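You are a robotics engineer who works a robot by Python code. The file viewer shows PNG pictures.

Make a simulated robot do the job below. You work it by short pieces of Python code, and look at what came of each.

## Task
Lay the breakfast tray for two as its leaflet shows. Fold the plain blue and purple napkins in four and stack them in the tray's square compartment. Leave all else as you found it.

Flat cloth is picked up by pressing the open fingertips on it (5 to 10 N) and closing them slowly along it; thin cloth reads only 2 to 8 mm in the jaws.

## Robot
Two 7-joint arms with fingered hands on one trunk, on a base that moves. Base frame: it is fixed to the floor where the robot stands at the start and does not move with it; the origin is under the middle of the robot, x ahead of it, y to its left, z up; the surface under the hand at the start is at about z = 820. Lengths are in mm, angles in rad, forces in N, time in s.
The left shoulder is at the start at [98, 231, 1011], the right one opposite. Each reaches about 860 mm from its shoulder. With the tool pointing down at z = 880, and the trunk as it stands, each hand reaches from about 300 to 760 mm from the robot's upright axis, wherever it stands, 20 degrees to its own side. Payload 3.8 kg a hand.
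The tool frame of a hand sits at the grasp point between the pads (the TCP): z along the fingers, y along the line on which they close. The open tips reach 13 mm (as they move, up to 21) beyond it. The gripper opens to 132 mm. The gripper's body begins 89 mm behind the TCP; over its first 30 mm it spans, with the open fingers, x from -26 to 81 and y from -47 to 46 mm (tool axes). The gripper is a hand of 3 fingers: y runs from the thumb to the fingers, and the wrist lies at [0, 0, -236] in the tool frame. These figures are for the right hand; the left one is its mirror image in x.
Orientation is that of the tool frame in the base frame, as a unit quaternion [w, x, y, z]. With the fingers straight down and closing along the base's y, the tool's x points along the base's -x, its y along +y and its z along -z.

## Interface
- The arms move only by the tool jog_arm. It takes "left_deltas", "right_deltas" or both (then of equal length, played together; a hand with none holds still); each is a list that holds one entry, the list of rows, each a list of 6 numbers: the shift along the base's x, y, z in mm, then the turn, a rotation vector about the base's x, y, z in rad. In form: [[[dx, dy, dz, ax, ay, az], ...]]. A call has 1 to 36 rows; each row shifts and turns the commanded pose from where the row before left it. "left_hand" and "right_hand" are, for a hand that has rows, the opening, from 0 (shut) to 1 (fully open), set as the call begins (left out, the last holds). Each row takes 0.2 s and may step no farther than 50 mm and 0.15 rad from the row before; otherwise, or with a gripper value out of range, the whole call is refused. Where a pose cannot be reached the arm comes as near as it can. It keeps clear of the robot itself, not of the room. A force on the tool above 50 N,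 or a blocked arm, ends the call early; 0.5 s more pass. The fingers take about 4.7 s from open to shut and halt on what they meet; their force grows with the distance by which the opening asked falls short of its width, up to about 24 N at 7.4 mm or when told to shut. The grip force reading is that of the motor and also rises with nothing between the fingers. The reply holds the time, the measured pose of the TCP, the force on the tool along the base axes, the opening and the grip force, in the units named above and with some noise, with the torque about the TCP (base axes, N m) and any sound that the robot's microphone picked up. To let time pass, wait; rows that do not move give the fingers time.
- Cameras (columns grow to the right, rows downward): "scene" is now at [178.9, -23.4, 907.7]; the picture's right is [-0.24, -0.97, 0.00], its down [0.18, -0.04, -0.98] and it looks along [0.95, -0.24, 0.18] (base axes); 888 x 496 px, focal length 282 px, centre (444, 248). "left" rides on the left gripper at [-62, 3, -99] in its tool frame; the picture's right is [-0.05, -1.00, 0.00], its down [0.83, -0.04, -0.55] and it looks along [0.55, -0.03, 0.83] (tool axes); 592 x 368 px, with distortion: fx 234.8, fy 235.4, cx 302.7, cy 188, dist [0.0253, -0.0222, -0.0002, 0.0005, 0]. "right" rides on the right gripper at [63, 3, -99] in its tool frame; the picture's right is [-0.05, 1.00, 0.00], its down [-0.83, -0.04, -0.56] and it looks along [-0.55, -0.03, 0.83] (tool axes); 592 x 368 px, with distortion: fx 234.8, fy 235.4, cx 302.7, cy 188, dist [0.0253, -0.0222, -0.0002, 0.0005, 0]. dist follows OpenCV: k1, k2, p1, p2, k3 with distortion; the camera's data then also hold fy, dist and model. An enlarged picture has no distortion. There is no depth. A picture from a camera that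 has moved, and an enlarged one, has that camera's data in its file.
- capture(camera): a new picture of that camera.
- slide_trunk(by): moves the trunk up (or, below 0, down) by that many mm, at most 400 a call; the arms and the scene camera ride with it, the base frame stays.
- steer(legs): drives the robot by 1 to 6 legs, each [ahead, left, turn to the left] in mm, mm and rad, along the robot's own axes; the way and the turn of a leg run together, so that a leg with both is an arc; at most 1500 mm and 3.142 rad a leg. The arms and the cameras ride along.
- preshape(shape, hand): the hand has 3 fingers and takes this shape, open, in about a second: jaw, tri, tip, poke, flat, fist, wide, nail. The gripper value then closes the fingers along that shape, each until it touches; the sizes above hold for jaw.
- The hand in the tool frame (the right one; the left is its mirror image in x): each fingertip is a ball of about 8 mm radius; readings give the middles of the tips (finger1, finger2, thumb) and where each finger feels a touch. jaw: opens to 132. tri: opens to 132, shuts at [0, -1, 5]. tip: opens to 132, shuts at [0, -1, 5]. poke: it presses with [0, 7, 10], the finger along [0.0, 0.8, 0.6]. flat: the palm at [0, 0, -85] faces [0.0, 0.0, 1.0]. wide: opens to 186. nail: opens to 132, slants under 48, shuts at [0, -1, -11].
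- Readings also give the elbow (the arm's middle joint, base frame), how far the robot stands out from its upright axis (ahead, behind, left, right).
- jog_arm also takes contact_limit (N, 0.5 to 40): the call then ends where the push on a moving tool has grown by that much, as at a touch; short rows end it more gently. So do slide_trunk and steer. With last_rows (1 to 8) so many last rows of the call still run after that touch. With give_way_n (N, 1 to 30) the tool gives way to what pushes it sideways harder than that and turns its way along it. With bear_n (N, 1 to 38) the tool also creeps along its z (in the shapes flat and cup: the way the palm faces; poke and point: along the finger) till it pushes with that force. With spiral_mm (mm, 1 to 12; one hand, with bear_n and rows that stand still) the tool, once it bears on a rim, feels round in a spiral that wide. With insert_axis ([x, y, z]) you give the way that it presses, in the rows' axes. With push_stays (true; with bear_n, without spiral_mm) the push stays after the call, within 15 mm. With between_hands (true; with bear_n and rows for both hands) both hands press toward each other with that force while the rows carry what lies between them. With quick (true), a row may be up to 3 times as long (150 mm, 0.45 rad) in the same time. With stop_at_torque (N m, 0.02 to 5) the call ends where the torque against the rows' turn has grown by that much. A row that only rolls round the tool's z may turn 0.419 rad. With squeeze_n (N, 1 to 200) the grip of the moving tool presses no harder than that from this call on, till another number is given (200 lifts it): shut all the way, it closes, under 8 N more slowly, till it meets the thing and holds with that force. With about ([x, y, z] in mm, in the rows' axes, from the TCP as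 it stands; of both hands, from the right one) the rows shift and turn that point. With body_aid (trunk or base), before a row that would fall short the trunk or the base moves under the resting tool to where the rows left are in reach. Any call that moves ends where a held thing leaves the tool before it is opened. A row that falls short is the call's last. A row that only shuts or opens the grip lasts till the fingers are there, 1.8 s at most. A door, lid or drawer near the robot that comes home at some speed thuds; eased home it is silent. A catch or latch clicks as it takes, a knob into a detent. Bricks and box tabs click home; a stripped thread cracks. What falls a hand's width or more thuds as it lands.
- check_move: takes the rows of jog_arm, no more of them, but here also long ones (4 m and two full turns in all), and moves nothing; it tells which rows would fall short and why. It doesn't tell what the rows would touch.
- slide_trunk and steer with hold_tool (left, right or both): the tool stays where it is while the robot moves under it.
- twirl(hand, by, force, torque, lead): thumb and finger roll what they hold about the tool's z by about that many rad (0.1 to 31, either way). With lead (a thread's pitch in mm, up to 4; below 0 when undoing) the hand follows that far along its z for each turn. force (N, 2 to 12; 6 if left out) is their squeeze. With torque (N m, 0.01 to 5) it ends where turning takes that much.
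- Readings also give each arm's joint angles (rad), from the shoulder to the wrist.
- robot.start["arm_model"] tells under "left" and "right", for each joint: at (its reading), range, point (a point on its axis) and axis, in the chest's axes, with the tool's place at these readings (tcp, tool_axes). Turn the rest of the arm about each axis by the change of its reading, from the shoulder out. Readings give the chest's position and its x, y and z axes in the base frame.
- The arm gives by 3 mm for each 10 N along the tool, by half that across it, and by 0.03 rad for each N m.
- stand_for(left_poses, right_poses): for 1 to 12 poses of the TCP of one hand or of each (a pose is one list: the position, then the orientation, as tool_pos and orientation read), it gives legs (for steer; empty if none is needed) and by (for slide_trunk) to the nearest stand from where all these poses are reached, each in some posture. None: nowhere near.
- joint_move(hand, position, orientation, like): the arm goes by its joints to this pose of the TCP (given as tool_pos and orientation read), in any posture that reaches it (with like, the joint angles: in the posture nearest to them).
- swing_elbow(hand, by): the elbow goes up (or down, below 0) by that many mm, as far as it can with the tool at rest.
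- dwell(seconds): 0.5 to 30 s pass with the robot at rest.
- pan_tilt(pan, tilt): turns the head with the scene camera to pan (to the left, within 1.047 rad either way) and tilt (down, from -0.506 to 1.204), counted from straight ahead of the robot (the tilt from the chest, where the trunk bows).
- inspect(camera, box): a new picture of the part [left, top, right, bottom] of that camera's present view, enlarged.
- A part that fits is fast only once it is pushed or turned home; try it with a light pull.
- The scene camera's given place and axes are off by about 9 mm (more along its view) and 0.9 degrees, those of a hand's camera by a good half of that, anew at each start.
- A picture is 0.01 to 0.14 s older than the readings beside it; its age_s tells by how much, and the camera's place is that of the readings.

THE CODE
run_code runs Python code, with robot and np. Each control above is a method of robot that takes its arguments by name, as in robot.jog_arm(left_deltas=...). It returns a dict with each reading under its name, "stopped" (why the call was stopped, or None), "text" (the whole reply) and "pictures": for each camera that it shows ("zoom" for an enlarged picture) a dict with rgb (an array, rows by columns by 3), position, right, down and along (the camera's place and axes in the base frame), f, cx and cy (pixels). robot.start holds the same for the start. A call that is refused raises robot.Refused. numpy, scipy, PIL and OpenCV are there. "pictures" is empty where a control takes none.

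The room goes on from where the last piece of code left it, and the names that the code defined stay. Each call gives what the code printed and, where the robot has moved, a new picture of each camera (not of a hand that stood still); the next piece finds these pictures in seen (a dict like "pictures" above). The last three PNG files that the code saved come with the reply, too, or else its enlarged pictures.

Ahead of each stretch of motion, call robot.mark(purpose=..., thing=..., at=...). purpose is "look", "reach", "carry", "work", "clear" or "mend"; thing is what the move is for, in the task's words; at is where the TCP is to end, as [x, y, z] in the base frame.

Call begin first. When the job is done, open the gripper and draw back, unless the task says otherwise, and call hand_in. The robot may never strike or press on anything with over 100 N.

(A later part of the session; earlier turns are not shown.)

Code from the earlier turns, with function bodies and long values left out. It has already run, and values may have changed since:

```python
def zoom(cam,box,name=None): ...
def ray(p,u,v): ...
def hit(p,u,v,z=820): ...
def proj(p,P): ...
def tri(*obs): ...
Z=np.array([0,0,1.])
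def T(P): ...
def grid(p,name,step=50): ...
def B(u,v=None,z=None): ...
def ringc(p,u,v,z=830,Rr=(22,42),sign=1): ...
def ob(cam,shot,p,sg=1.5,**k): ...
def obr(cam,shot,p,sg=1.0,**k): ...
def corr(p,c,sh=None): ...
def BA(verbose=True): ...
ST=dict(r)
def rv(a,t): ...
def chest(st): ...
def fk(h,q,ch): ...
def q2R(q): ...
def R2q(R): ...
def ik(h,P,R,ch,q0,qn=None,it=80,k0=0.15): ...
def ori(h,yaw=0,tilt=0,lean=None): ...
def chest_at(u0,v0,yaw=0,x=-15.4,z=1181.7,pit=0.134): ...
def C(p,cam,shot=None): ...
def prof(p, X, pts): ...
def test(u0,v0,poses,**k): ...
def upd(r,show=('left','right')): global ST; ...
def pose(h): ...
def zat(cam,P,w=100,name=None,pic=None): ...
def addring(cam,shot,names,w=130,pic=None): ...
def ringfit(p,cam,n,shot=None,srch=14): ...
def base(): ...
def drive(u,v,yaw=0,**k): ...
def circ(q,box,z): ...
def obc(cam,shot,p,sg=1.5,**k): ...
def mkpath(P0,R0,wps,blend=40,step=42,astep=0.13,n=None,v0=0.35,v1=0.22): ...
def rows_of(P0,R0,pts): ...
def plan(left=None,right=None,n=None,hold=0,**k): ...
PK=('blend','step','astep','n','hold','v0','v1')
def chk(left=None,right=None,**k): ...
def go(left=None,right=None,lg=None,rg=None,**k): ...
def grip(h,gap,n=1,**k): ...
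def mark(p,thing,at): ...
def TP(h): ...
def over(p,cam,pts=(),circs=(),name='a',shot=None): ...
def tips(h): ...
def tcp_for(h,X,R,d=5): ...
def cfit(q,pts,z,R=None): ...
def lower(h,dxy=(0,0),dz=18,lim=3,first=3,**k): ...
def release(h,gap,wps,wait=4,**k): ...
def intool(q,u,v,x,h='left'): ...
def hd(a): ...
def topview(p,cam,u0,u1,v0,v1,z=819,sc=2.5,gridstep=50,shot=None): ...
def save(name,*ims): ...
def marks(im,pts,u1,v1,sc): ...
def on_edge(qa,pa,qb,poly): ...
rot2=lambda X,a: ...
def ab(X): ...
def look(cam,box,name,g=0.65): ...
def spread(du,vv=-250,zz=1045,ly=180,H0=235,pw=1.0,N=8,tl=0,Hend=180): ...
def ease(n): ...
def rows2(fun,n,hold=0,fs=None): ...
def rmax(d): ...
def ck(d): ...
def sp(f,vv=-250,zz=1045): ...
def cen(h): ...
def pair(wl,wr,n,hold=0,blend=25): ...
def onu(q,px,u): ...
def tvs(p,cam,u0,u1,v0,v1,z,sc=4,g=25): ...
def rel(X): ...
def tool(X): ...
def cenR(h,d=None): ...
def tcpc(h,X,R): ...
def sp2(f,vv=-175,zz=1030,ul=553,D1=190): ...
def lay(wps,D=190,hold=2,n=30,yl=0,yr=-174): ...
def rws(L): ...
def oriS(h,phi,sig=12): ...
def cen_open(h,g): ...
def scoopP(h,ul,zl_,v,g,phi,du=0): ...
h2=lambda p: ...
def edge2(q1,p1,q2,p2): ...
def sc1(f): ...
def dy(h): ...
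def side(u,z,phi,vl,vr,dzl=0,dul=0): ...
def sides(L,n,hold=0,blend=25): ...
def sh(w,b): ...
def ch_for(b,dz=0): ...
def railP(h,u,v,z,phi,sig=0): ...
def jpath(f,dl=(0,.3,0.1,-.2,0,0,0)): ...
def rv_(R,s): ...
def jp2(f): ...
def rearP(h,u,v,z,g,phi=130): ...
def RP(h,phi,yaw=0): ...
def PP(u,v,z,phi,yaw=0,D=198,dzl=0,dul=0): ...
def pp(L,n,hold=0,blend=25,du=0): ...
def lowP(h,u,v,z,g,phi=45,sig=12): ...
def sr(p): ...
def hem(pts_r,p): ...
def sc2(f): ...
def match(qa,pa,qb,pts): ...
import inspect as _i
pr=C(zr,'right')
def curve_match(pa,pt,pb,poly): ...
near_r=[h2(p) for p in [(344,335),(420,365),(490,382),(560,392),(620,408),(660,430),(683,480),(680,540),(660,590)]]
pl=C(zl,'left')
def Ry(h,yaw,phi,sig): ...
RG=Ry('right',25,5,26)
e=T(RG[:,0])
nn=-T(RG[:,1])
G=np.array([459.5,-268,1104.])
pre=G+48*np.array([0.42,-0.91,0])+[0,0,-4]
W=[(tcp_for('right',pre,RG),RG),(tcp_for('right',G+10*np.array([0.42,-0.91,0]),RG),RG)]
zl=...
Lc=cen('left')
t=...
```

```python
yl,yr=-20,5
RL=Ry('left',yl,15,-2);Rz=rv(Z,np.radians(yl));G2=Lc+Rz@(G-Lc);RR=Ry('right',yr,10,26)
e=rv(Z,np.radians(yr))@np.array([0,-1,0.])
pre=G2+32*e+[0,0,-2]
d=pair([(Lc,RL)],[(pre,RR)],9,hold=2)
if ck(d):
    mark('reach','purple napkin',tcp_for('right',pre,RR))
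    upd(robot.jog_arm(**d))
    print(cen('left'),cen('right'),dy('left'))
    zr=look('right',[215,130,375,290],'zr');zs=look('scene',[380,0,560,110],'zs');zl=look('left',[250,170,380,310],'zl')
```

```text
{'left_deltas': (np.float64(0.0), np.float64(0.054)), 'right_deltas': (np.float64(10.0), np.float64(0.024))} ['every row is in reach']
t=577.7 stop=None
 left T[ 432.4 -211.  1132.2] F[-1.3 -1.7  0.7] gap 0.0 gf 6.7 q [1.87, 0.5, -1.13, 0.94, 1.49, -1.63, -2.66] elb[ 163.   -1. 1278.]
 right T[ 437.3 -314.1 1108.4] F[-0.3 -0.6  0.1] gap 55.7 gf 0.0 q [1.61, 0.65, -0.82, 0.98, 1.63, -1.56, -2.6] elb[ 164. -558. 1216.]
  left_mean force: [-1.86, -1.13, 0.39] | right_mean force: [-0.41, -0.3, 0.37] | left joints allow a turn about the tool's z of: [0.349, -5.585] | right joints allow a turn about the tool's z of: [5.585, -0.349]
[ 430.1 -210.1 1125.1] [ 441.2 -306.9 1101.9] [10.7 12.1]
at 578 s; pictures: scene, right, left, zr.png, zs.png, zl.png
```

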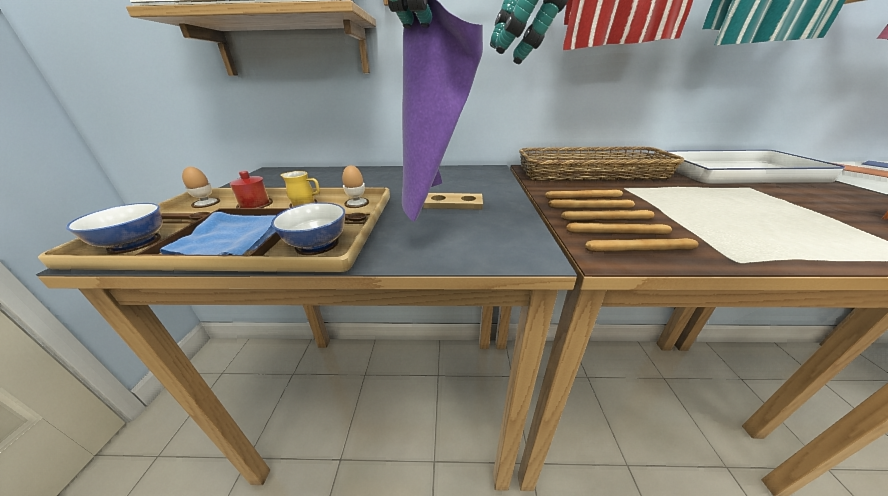

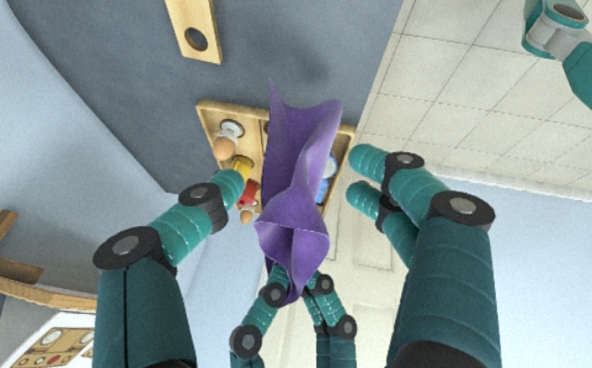

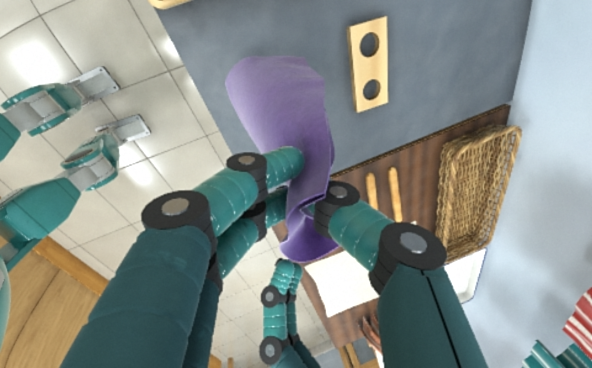

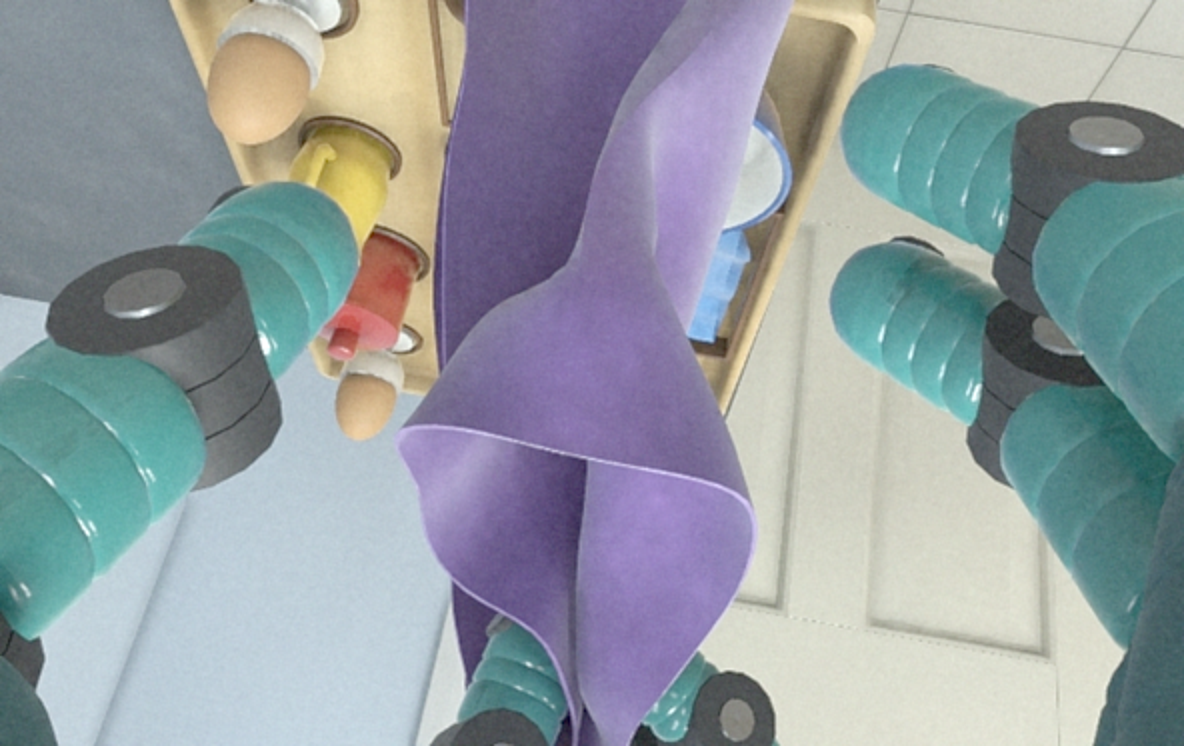

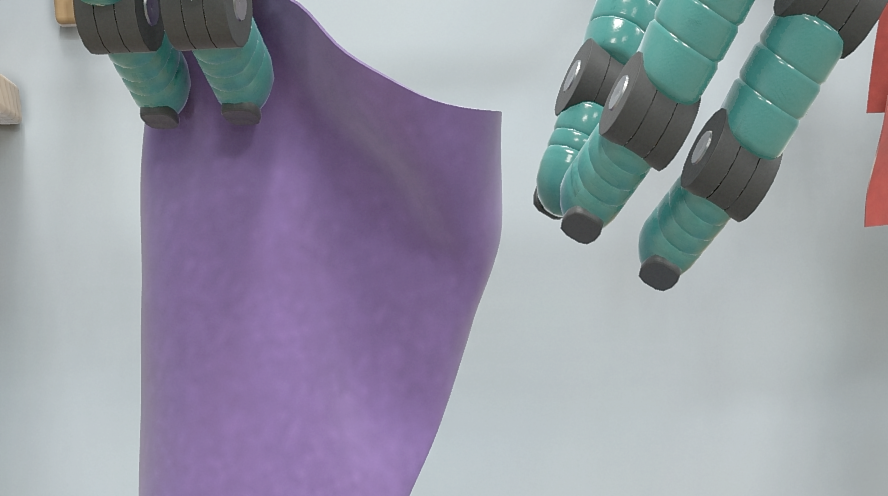

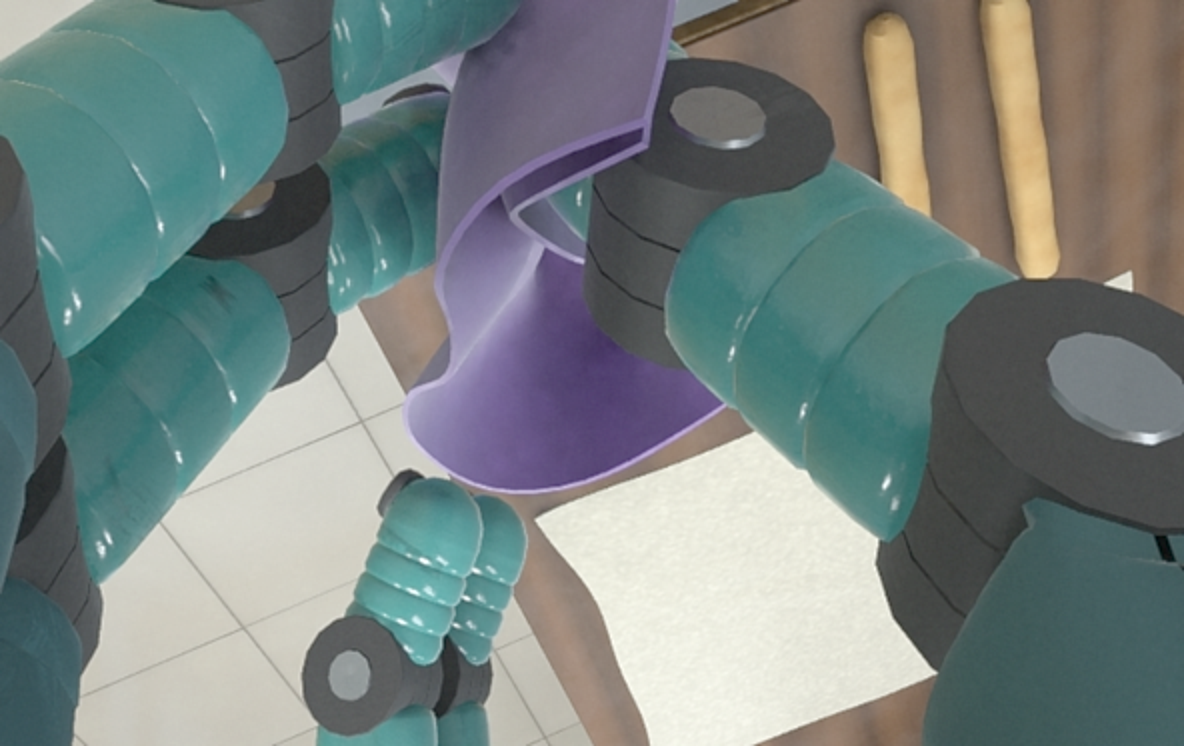

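```python
pr=C(zr,'right');ps=C(zs,'scene');pl=C(zl,'left')
loop_r=[h2(p) for p in [(400,435),(420,426),(500,440),(590,460),(680,480),(740,495),(753,520),(740,580),(700,650),(630,740)]]
far_r=[h2(p) for p in [(400,435),(420,490),(428,540),(455,582),(500,612),(545,650),(565,690),(578,730)]]
Pr,Rr=pose('right');c=B(cen('right'))
tl=lambda X:(Rr.T@(B(X)-c)).round(1)
for p in [(722,405),(660,445),(590,480),(520,492),(450,472),(408,425),(415,392)]:
    b=curve_match(pl,h2(p),pr,loop_r);print(p,round(b[0],1),b[1],b[2]*2,'tool',tl(b[1]))
for p in [(500,111),(460,106),(420,95),(380,72),(340,42),(310,12)]:
    for nm,cv in(('loop',loop_r),('far',far_r)):
        b=curve_match(ps,p,pr,cv);print(p,nm,round(b[0],1),b[1],b[2]*2,'tool',tl(b[1]))
print('tips r in scene',[proj(ps,x).round() for x in tips('right')],' in right',[(2*proj(pr,x)).round() for x in tips('right')],' in left',[(2*proj(pl,x)).round() for x in tips('right')])
```

```text
(722, 405) 0.1 [ 441.3 -275.1 1117.5] [556.2 452.5] tool [-35.   -5.6   0.3]
(660, 445) 0.1 [ 432.  -276.4 1118.5] [623.8 467.5] tool [-35.7   3.5  -2.2]
(590, 480) 0.0 [ 422.8 -244.4 1144.4] [647.5 717.5] tool [-76.7   5.1 -12. ]
(520, 492) 0.0 [ 413.6 -270.  1121.9] [751. 529.] tool [-45.7  20.3  -4.6]
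(450, 472) 4.9 [ 410.5 -256.3 1125.9] [740. 580.] tool [-60.1  21.5  -2.4]
(408, 425) 5.9 [ 409.1 -248.5 1124.1] [740. 580.] tool [-66.4  22.5   2.6]
(415, 392) 3.4 [ 410.  -245.7 1123. ] [740. 580.] tool [-68.4  21.6   4.9]
(500, 111) loop 1.2 [ 458.4 -284.  1119.6] [420. 426.] tool [-25.2 -22.   -3.4]
(500, 111) far 2.5 [ 460.7 -284.  1120.5] [400. 435.] tool [-25.2 -24.4  -3.9]
(460, 106) loop 0.0 [ 432.4 -271.8 1116.9] [621.5 467. ] tool [-39.    3.    1.3]
(460, 106) far 0.0 [ 461.3 -273.7 1120.6] [406.5 452.9] tool [-34.4 -25.9   0.6]
(420, 95) loop 0.0 [ 413.1 -260.9 1116.6] [748.8 511.9] tool [-51.6  20.9   4.1]
(420, 95) far 0.0 [ 459.9 -262.8 1123. ] [421.  496.2] tool [-45.3 -25.9   3.2]
(380, 72) loop 0.1 [ 411.9 -251.3 1120.9] [744.5 559. ] tool [-62.1  20.5   4.4]
(380, 72) far 0.0 [ 457.8 -252.1 1127.7] [435.4 551.5] tool [-57.3 -25.6   3.6]
(340, 42) loop 0.1 [ 413.5 -241.9 1126.9] [722.  611.5] tool [-72.9  17.1   3.5]
(340, 42) far 0.0 [ 448.  -241.6 1132.4] [496.6 609.8] tool [-70.1 -17.8   2.9]
(310, 12) loop 0.1 [ 416.3 -234.9 1133. ] [694.8 656.8] tool [-81.3  12.7   1.6]
(310, 12) far 0.0 [ 439.  -234.3 1136.9] [549. 658.] tool [-79.9 -10.3   1.1]
tips r in scene [array([663., 226.]), array([580., 170.]), array([561., 166.])]  in right [array([909., 122.]), array([885., 306.]), array([267., 247.])]  in left [array([522., 535.]), array([479., 521.]), array([960., 391.])]
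at 578 s; pictures: none, as the robot has not moved
```

```python
ds=np.array([0,-30]);dl=np.array([36,3])
for p in [(722,405),(660,445),(590,480),(520,492),(450,472),(408,425),(415,392)]:
    b=curve_match(pl,h2(np.array(p)+dl),pr,loop_r[:8]);print(p,round(b[0],1),b[1],b[2]*2,'tool',tl(b[1]))
for p in [(500,111),(460,106),(420,95),(380,72),(340,42),(310,12)]:
    for nm,cv in(('loop',loop_r),('far',far_r)):
        b=curve_match(ps,np.array(p)+ds,pr,cv);print(p,nm,round(b[0],1),b[1],b[2]*2,'tool',tl(b[1]))
print('tips l in scene',[proj(ps,x).round() for x in tips('left')],' in right',[(2*proj(pr,x)).round() for x in tips('left')])
print(np.array(ST['right_fingertips']))
```

```text
(722, 405) 0.0 [ 445.4 -277.6 1118.2] [524.8 445.5] tool [-32.4  -9.6  -0.9]
(660, 445) 0.1 [ 436.  -278.9 1119.2] [594.5 461. ] tool [-33.1  -0.4  -3.4]
(590, 480) 0.0 [ 426.  -279.1 1119.8] [668.8 477.5] tool [-34.7   9.3  -5.3]
(520, 492) 0.0 [ 417.3 -276.2 1119.5] [732.5 493.1] tool [-38.5  17.7  -4.8]
(450, 472) 1.6 [ 412.4 -259.2 1126.3] [740. 580.] tool [-57.4  19.8  -3.8]
(408, 425) 2.8 [ 410.9 -251.3 1124.4] [740. 580.] tool [-63.8  20.9   1.2]
(415, 392) 0.3 [ 411.8 -248.4 1123.4] [740. 580.] tool [-65.9  20.    3.6]
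(500, 111) loop 0.0 [ 424.4 -280.9 1120.5] [681.5 480.4] tool [-33.7  10.9  -6.9]
(500, 111) far 0.0 [ 458.3 -283.9 1125.3] [410.5 463.9] tool [-27.8 -22.9  -8.4]
(460, 106) loop 0.0 [ 414.  -270.4 1120.1] [750.4 515. ] tool [-44.5  20.3  -3.1]
(460, 106) far 0.0 [ 457.8 -273.2 1126.5] [421.6 500. ] tool [-37.9 -23.5  -4.7]
(420, 95) loop 0.0 [ 412.9 -260.8 1122.2] [746.5 550. ] tool [-54.1  20.2  -0.8]
(420, 95) far 0.0 [ 457.5 -262.6 1128.9] [428. 540.] tool [-48.4 -24.6  -2.2]
(380, 72) loop 0.0 [ 413.4 -251.3 1126.7] [731.  595.8] tool [-64.4  18.1  -0.5]
(380, 72) far 0.0 [ 451.1 -251.9 1132.8] [471.9 593.2] tool [-60.6 -19.9  -1.6]
(340, 42) loop 0.0 [ 415.9 -241.9 1132.7] [702.  646.5] tool [-74.9  13.7  -1.3]
(340, 42) far 0.1 [ 439.9 -241.8 1136.9] [542.8 648.1] tool [-73.1 -10.6  -2.1]
(310, 12) loop 0.2 [ 419.9 -234.9 1139. ] [666.8 692.8] tool [-83.3   8.1  -3.3]
(310, 12) far 0.0 [ 435.3 -234.5 1141.9] [566.6 695. ] tool [-82.4  -7.5  -3.8]
tips l in scene [array([162.,  78.]), array([246.,  68.]), array([221.,  63.])]  in right [array([612., 629.]), array([670., 613.]), array([582., 626.])]
[[ 12.4  36.5   5.2]
 [-12.1  35.9   4.6]
 [  0.2 -37.1   4. ]]
at 578 s; pictures: none, as the robot has not moved
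```

```python
c=cen('right');Pr,Rr=pose('right')
G3=c+T(Rr@np.array([-38,-2.5,13.]));print(G3,G3-cen('left'))
W=[(tcp_for('right',G3,RR),RR)]
t=chk(None,W,n=5)
if 'every row' in t:
    mark('reach','purple napkin',W[-1][0])
    go(right=W,rg=60,n=6,hold=1)
    print(cen('right'))
    zr=look('right',[215,110,385,270],'zr');zs=look('scene',[380,0,560,110],'zs');zl=look('left',[250,170,380,310],'zl')
```

```text
[ 439.3 -267.  1107.1] [  9.2 -56.9 -18.1]
5 rows: every row is in reach
right fingertips at the last pose, as now bent (base frame): [[324.0, -374.0, 1098.0], [325.0, -352.0, 1109.0], [395.0, -374.0, 1117.0]]
t=579.8 stop=None
 right T[ 436.1 -274.6 1113.7] F[-0.5 -0.6  0.1] gap 59.4 gf 0.1 q [1.65, 0.57, -0.82, 0.92, 1.61, -1.55, -2.57] elb[ 169. -528. 1222.]
  right joints allow a turn about the tool's z of: [5.585, -0.349]
[ 439.4 -267.4 1107.2]
at 580 s; pictures: scene, right, zr.png, zs.png, zl.png
```

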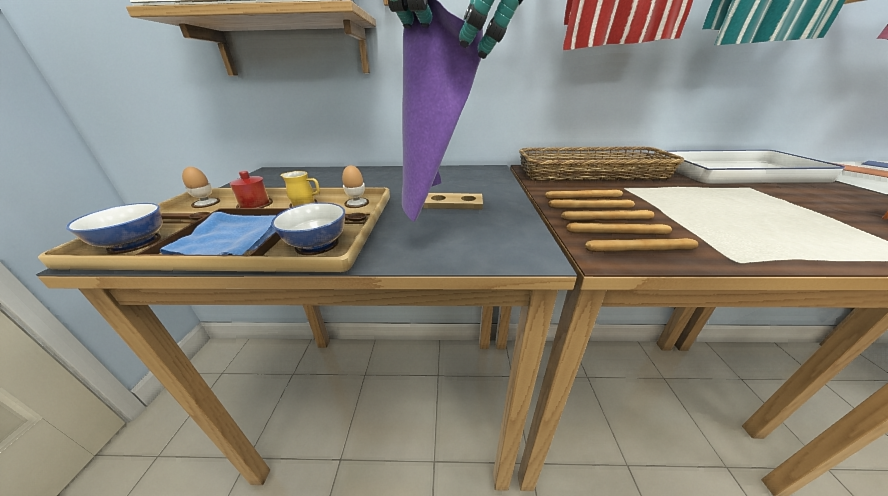

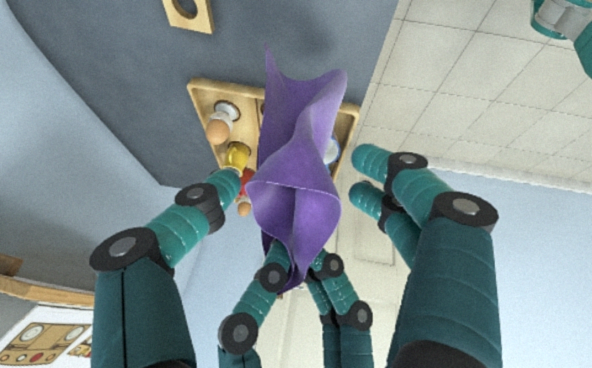

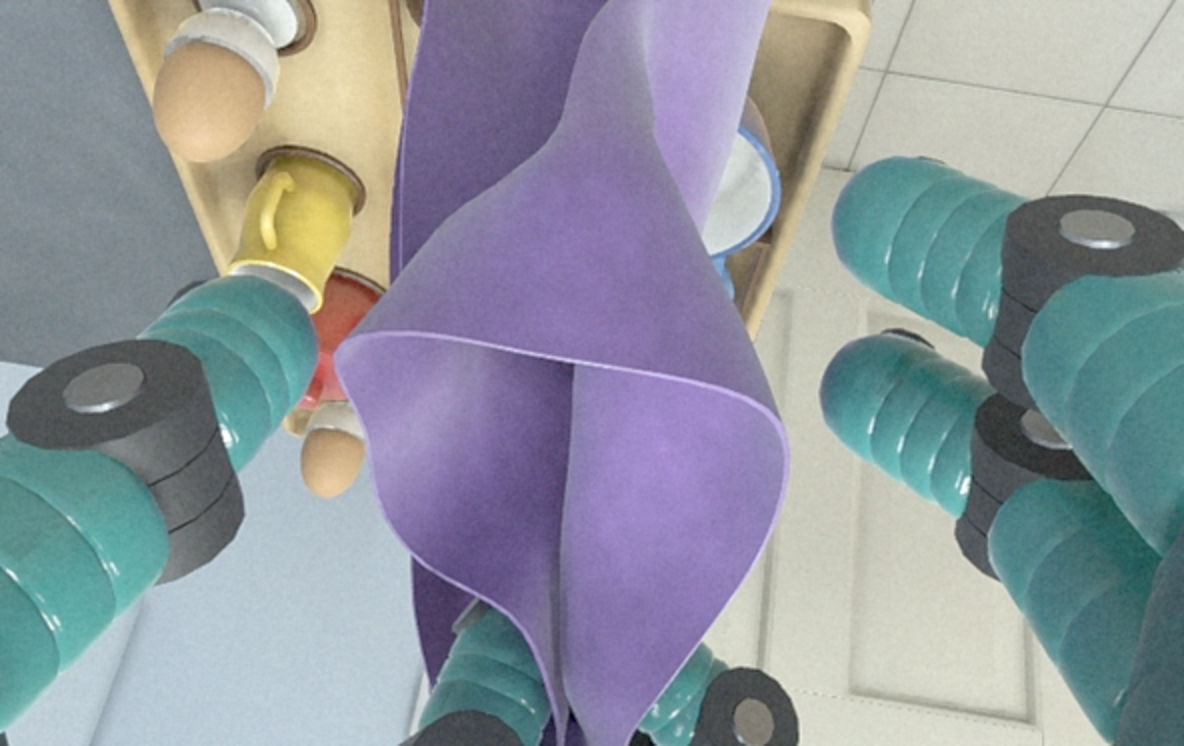

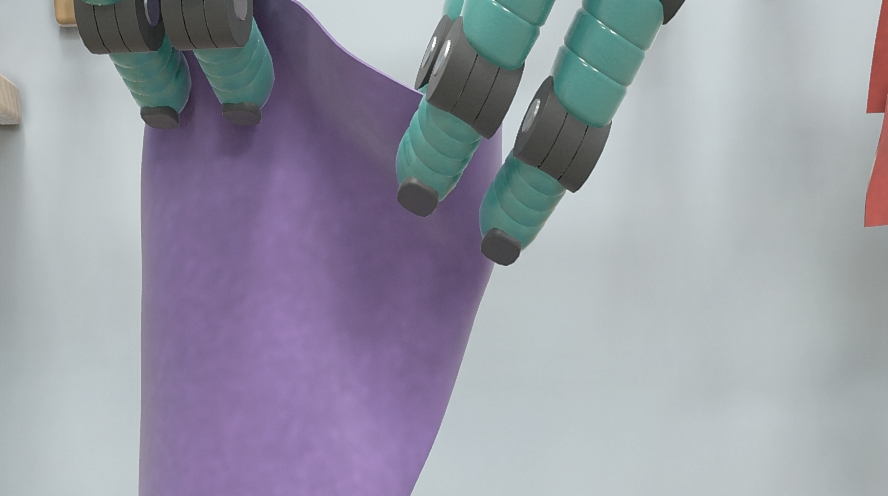

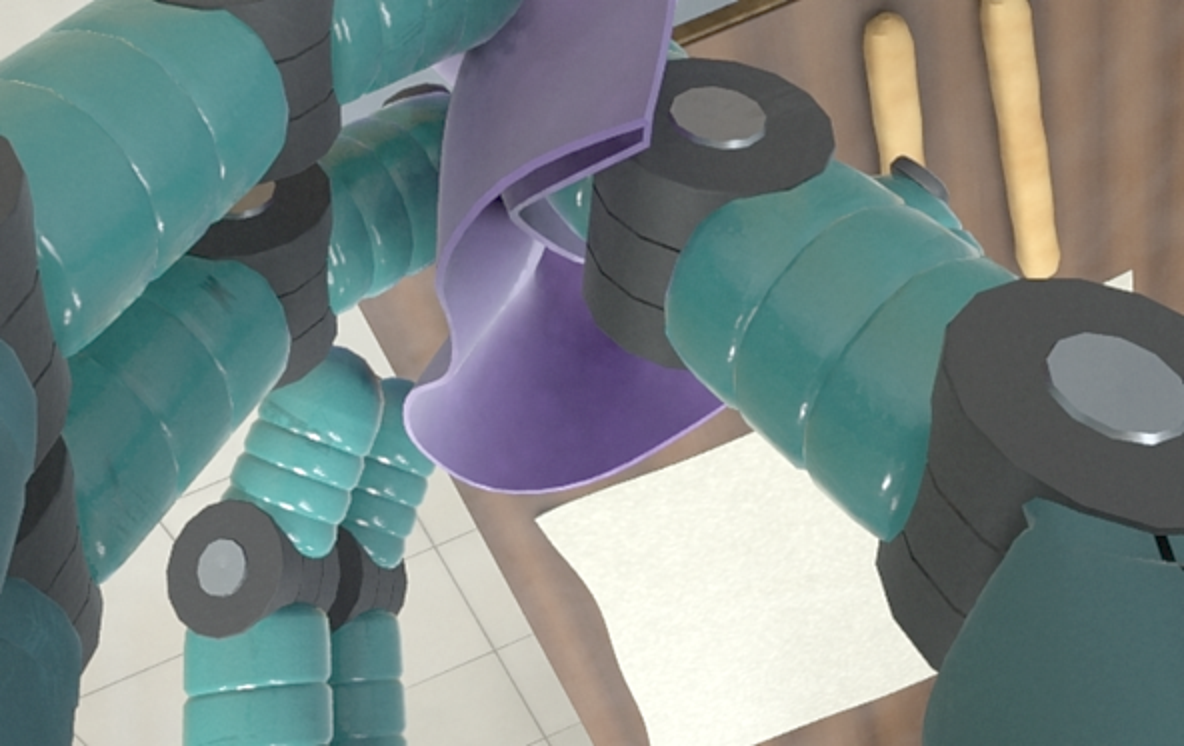

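```python
pr2=C(zr,'right');Pr,Rr=pose('right');c=B(cen('right'))
loop2=[(578,730),(555,720),(540,655),(500,605),(450,578),(410,550),(378,495),(362,420),(336,358),(350,338),(400,332),(480,343),(574,362),(660,375),(740,392),(775,415),(787,460),(770,530),(720,620),(630,740)]
for p in loop2[3:-1]:
    cv=far_r if loop2.index(p)<8 else loop_r[:9]
    if 8<=loop2.index(p)<=15: cv=loop_r[:7]
    b=curve_match(pr2,h2(p),pr,cv);print(p,round(b[0],1),b[2]*2,'tool',tl(b[1]))
```

```text
(500, 605) 0.0 [529.2 636.7] tool [-22.   -7.9 -23.1]
(450, 578) 0.1 [488.8 604.5] tool [-29.4 -15.6 -11.2]
(410, 550) 0.0 [456.1 582.7] tool [-25.1 -20.1 -10.5]
(378, 495) 0.0 [432.7 547.4] tool [-12.  -21.1 -15.4]
(362, 420) 0.0 [433.4 548.4] tool [ 21.1 -12.2 -45.8]
(336, 358) 0.0 [400. 435.] tool [ -0.8 -26.   -4.5]
(350, 338) 0.0 [413.5 428.9] tool [  5.7 -22.2 -10.6]
(400, 332) 0.0 [454. 432.] tool [  9.2 -15.7 -15.2]
(480, 343) 0.0 [515.8 443.5] tool [  8.9  -7.5 -17.4]
(574, 362) 0.1 [587.8 459.5] tool [  7.2   1.8 -18.9]
(660, 375) 0.1 [655.2 474.5] tool [  7.6  10.2 -22.2]
(740, 392) 0.1 [716. 489.] tool [  6.3  17.7 -23.7]
(775, 415) 0.0 [743.6 501.9] tool [  2.   21.4 -21.8]
(787, 460) 0.0 [727.  602.8] tool [ 24.7  16.4 -56.3]
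(770, 530) 0.5 [740. 580.] tool [-14.4  21.7 -20.4]
(720, 620) 0.0 [712. 629.] tool [-52.1  19.3   1.3]
at 580 s; pictures: none, as the robot has not moved
```

```python
dv=Rr@np.array([-3,0,3.])
mark('reach','purple napkin',T(Pr+dv))
rows=[[list(map(float,dv/2))+[0.,0.,0.]]*2+[[0.]*6]*16]
upd(robot.jog_arm(right_deltas=rows,right_hand=0.0,squeeze_n=7))
print(cen('left'),cen('right'),dy('left'),dy('right'))
zr=look('right',[235,110,365,280],'zr');zs=look('scene',[380,0,560,110],'zs');zl=look('left',[250,170,380,310],'zl')
```

```text
t=583.5 stop=None
 left T[ 432.4 -211.2 1132.1] F[-1.4 -2.2  0.3] gap 0.0 gf 7.8 q [1.87, 0.5, -1.13, 0.94, 1.49, -1.63, -2.66] elb[ 163.   -1. 1278.]
 right T[ 435.5 -270.3 1112.7] F[-0.7  0.   0.5] gap 0.0 gf 6.8 q [1.65, 0.56, -0.82, 0.92, 1.61, -1.55, -2.56] elb[ 169. -526. 1221.]
  left_mean force: [-1.88, -1.38, 0.36] | right_mean force: [-0.5, -0.11, 0.53] | right joints allow a turn about the tool's z of: [5.585, -0.349]
[ 430.1 -210.3 1125. ] [ 440.2 -262.5 1105.3] [10.7 12.1] [13.3 14.3]
at 584 s; pictures: scene, right, zr.png, zs.png, zl.png
```

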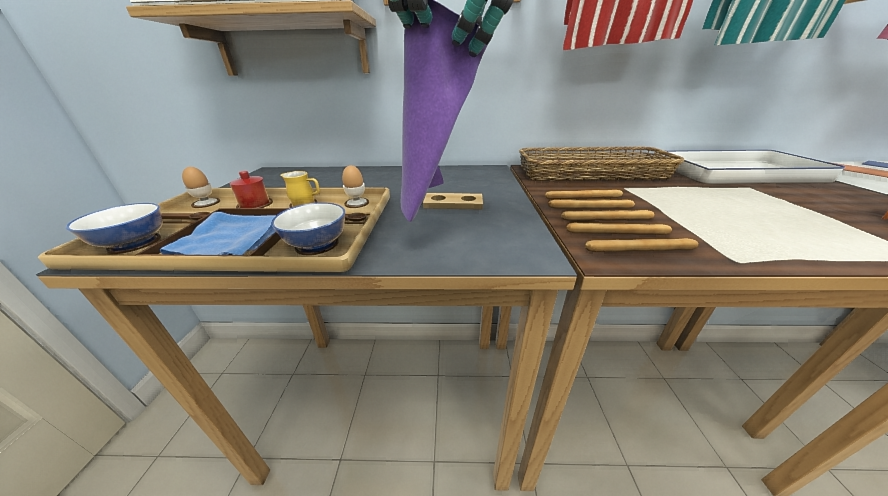

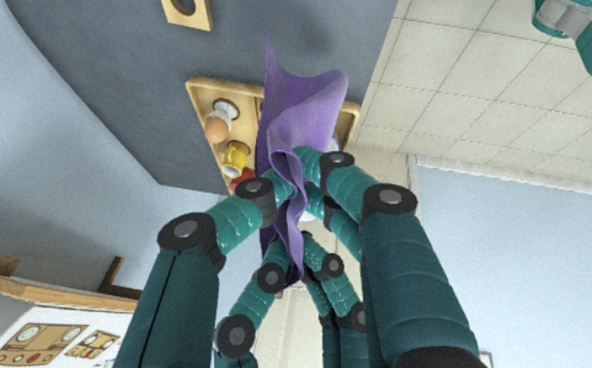

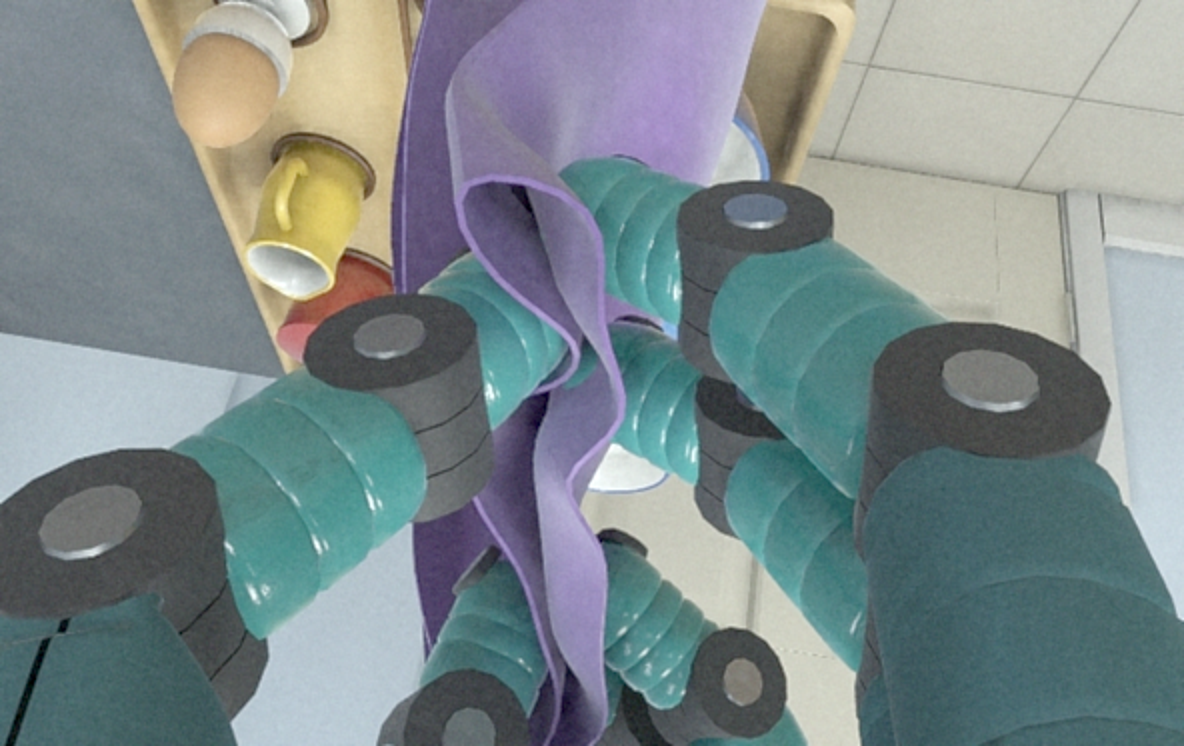

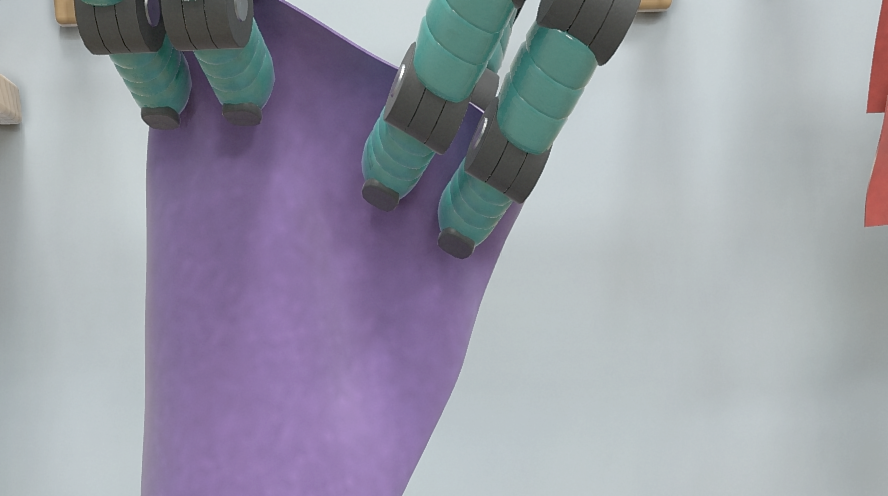

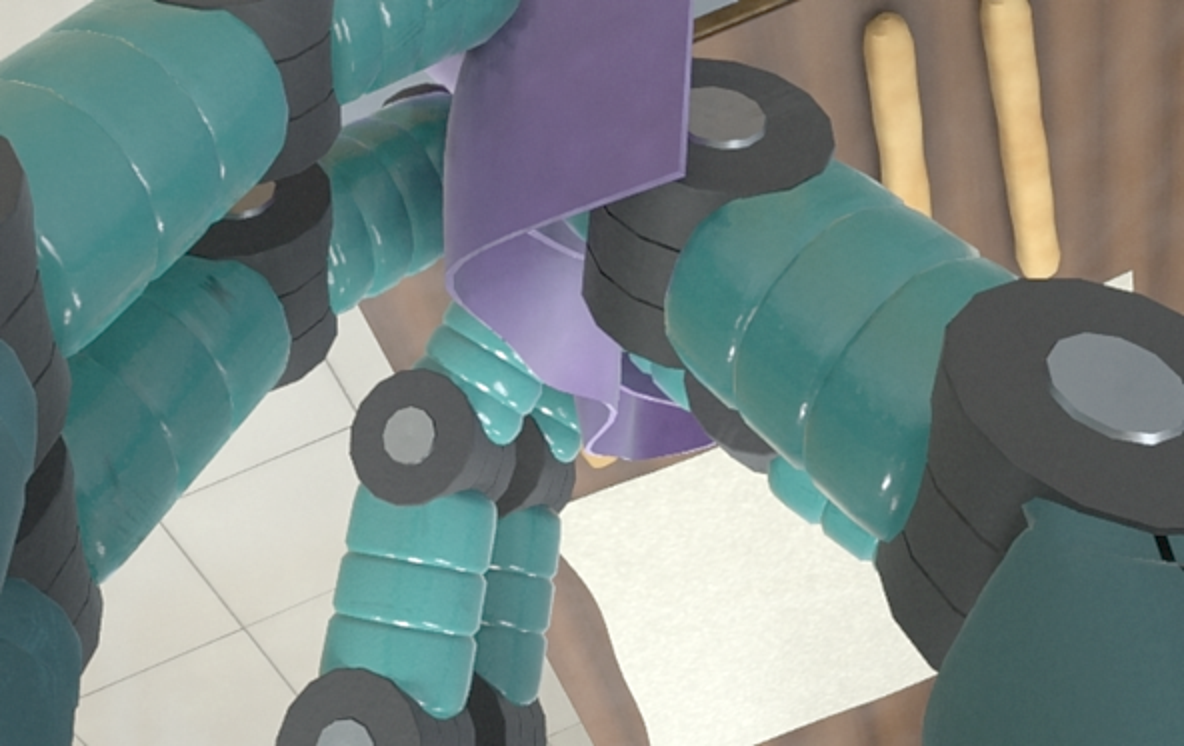

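```python
d=sides([(450,1118,25,-205,-265,-3,-7)],10,hold=3)
if ck(d):
    mark('work','purple napkin',tcp_for('right',[450,-265,1118],oriS('right',25)))
    upd(robot.jog_arm(**d))
    print(cen('left'),cen('right'),dy('left'),dy('right'))
    zr=look('right',[195,30,405,300],'zr');zs=look('scene',[330,0,560,250],'zs');zl=look('left',[200,30,410,300],'zl')
```

```text
{'left_deltas': (np.float64(2.0), np.float64(0.053)), 'right_deltas': (np.float64(2.0), np.float64(0.053))} ['every row is in reach']
t=586.2 stop=None
 left T[ 443.8 -204.2 1122.8] F[-3.1 -4.5  0.3] gap 0.0 gf 7.1 q [1.74, 0.68, -1.08, 1.26, 1.42, -1.4, -2.23] elb[ 159.   65. 1254.]
 right T[ 442.6 -270.1 1124.8] F[0.  2.1 0.1] gap 0.0 gf 7.0 q [1.71, 0.63, -0.98, 1.25, 1.34, -1.47, -2.23] elb[ 166. -540. 1240.]
  left_mean force: [-4.24, -3.65, 0.58] | right_mean force: [0.26, 1.79, 0.2] | left joints allow a turn about the tool's z of: [0.698, -6.283] | right joints allow a turn about the tool's z of: [6.283, -0.698]
[ 442.5 -205.7 1115.6] [ 450.3 -264.9 1117.6] [10.7 12.1] [13.3 14.3]
at 588 s; pictures: scene, right, left, zr.png, zs.png, zl.png
```

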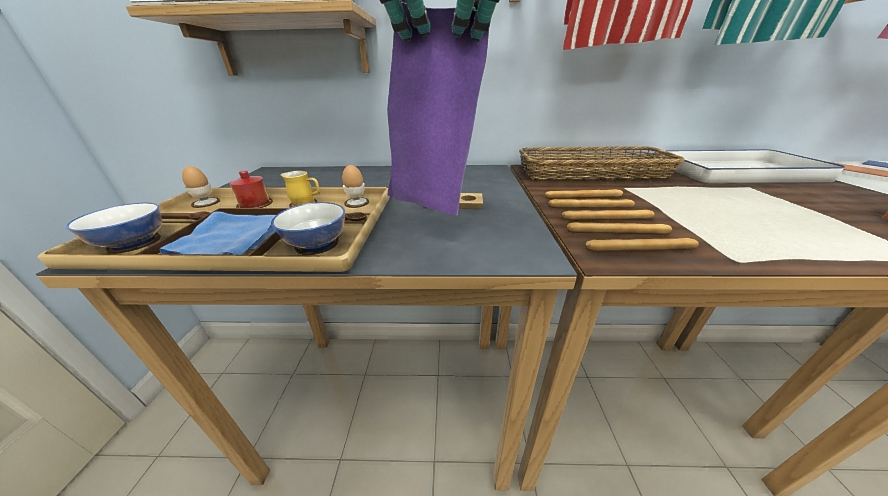

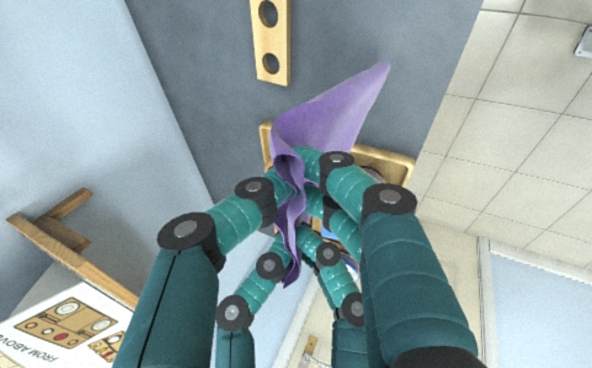

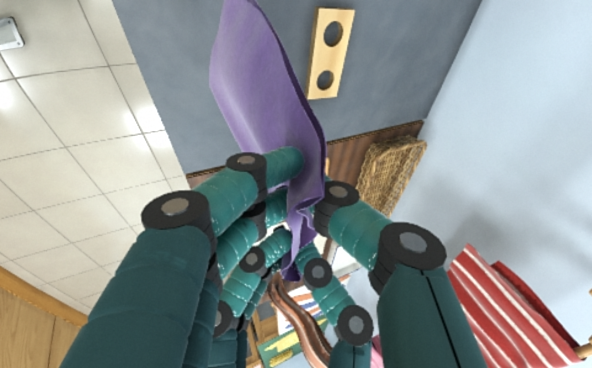

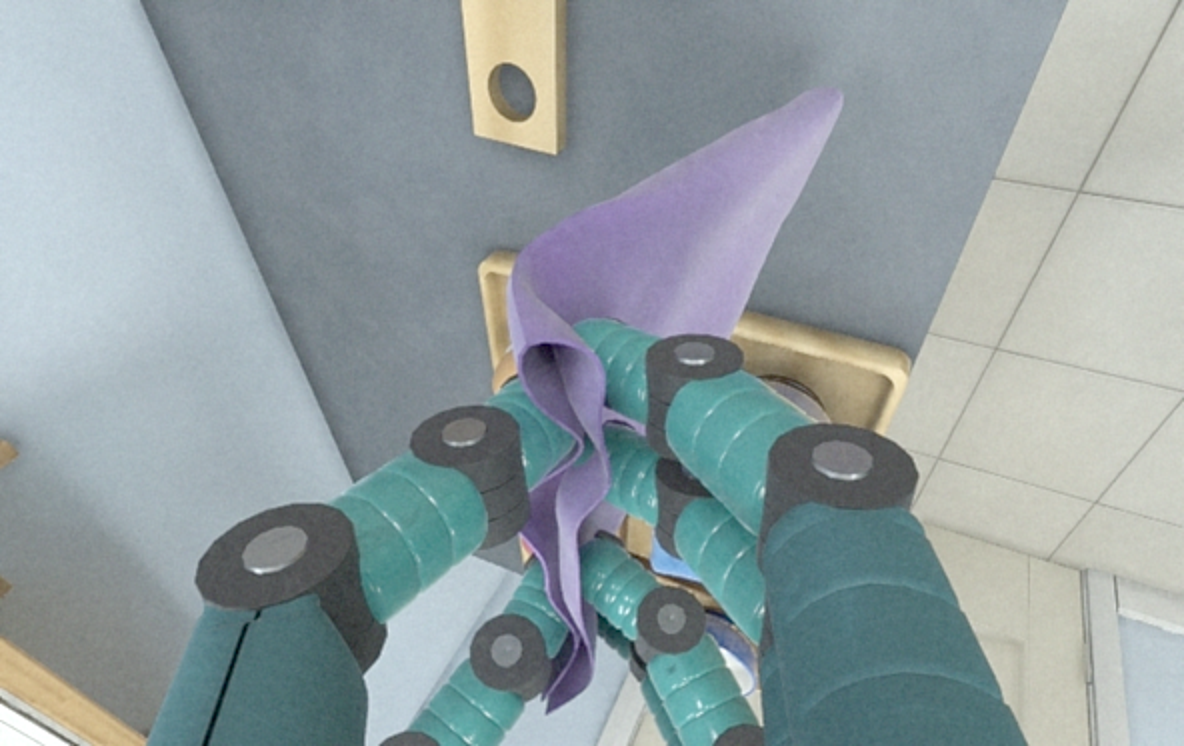

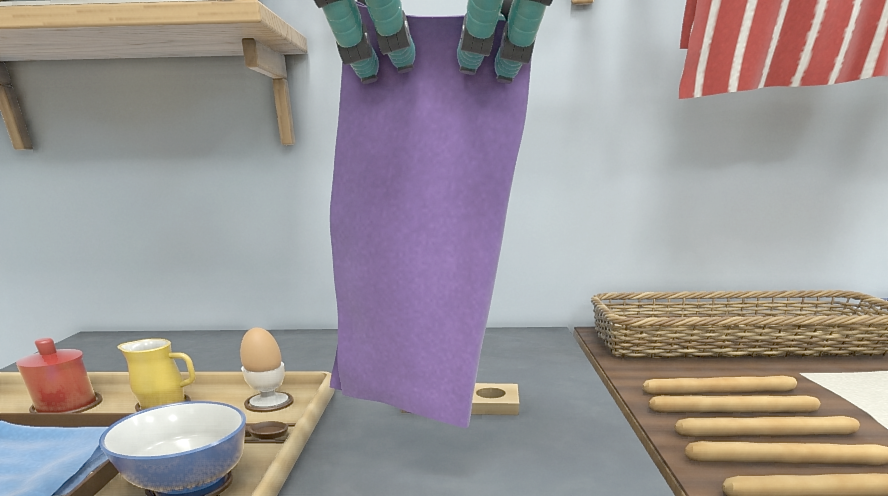

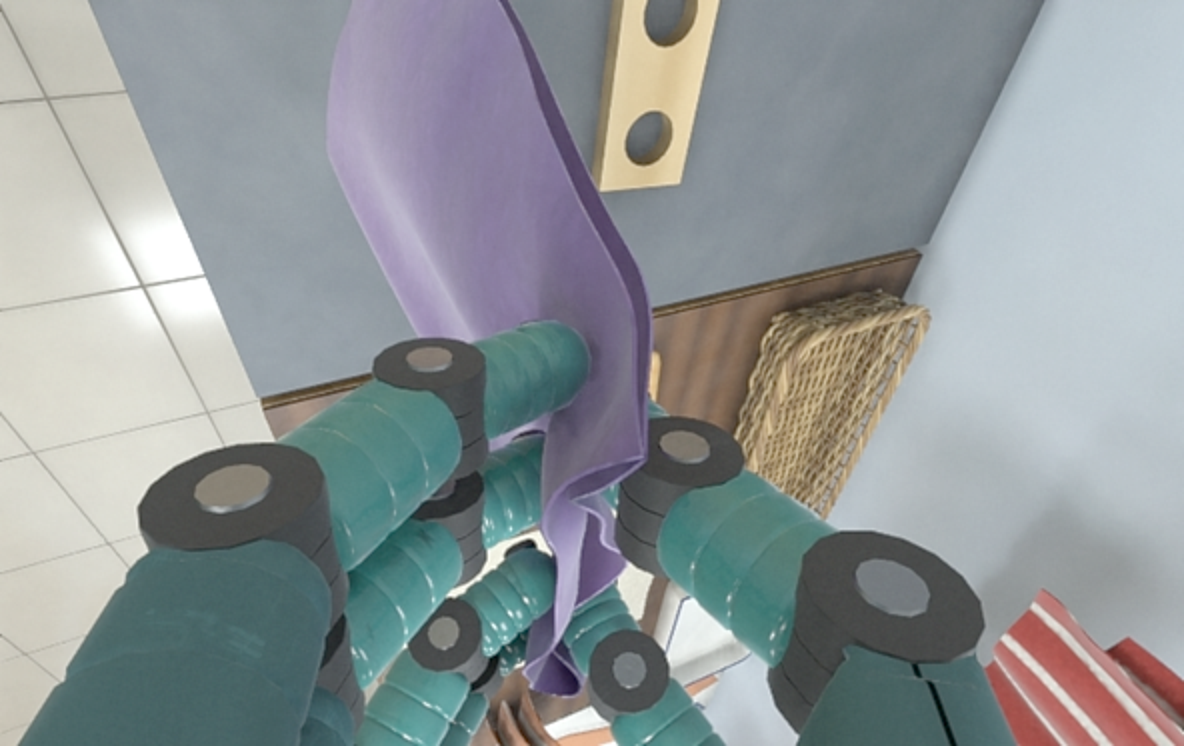

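```python
pr=C(zr,'right');ps=C(zs,'scene')
X,e=tri((pr,*h2((835,92))),(ps,469,427));print('fold bottom',T(X),e)
fr=[h2(p) for p in [(835,90),(760,120),(680,158),(600,200),(535,238),(512,275),(515,330)]]
for p in [(480,370),(495,270),(510,190),(525,110),(530,70)]:
    print(p,curve_match(ps,p,pr,fr)[:2])
zl2=look('left',[150,0,400,160],'zl');pl=C(zl2,'left')
zs2=look('scene',[370,130,490,230],'zs')
print('tips in scene',[proj(ps,x).round() for x in tips('left')],[proj(ps,x).round() for x in tips('right')])
```

```text
fold bottom [ 437.5 -252.2  878.3] [3.9, 3.9]
(480, 370) (np.float64(0.11422891223098071), array([ 434.6, -263.6,  924.7]))
(495, 270) (np.float64(0.11294948958107959), array([ 449.7, -273.6,  992.9]))
(510, 190) (np.float64(0.12353252908737349), array([ 455.6, -282.5, 1042.7]))
(525, 110) (np.float64(0.02329559043941609), array([ 459.3, -290.3, 1087.4]))
(530, 70) (np.float64(0.026291277308131817), array([ 460.7, -292.3, 1108. ]))
tips in scene [array([368.,  64.]), array([406.,  51.]), array([388.,  49.])] [array([506.,  60.]), array([467.,  50.]), array([487.,  43.])]
at 591 s; pictures: zl.png, zs.png
```

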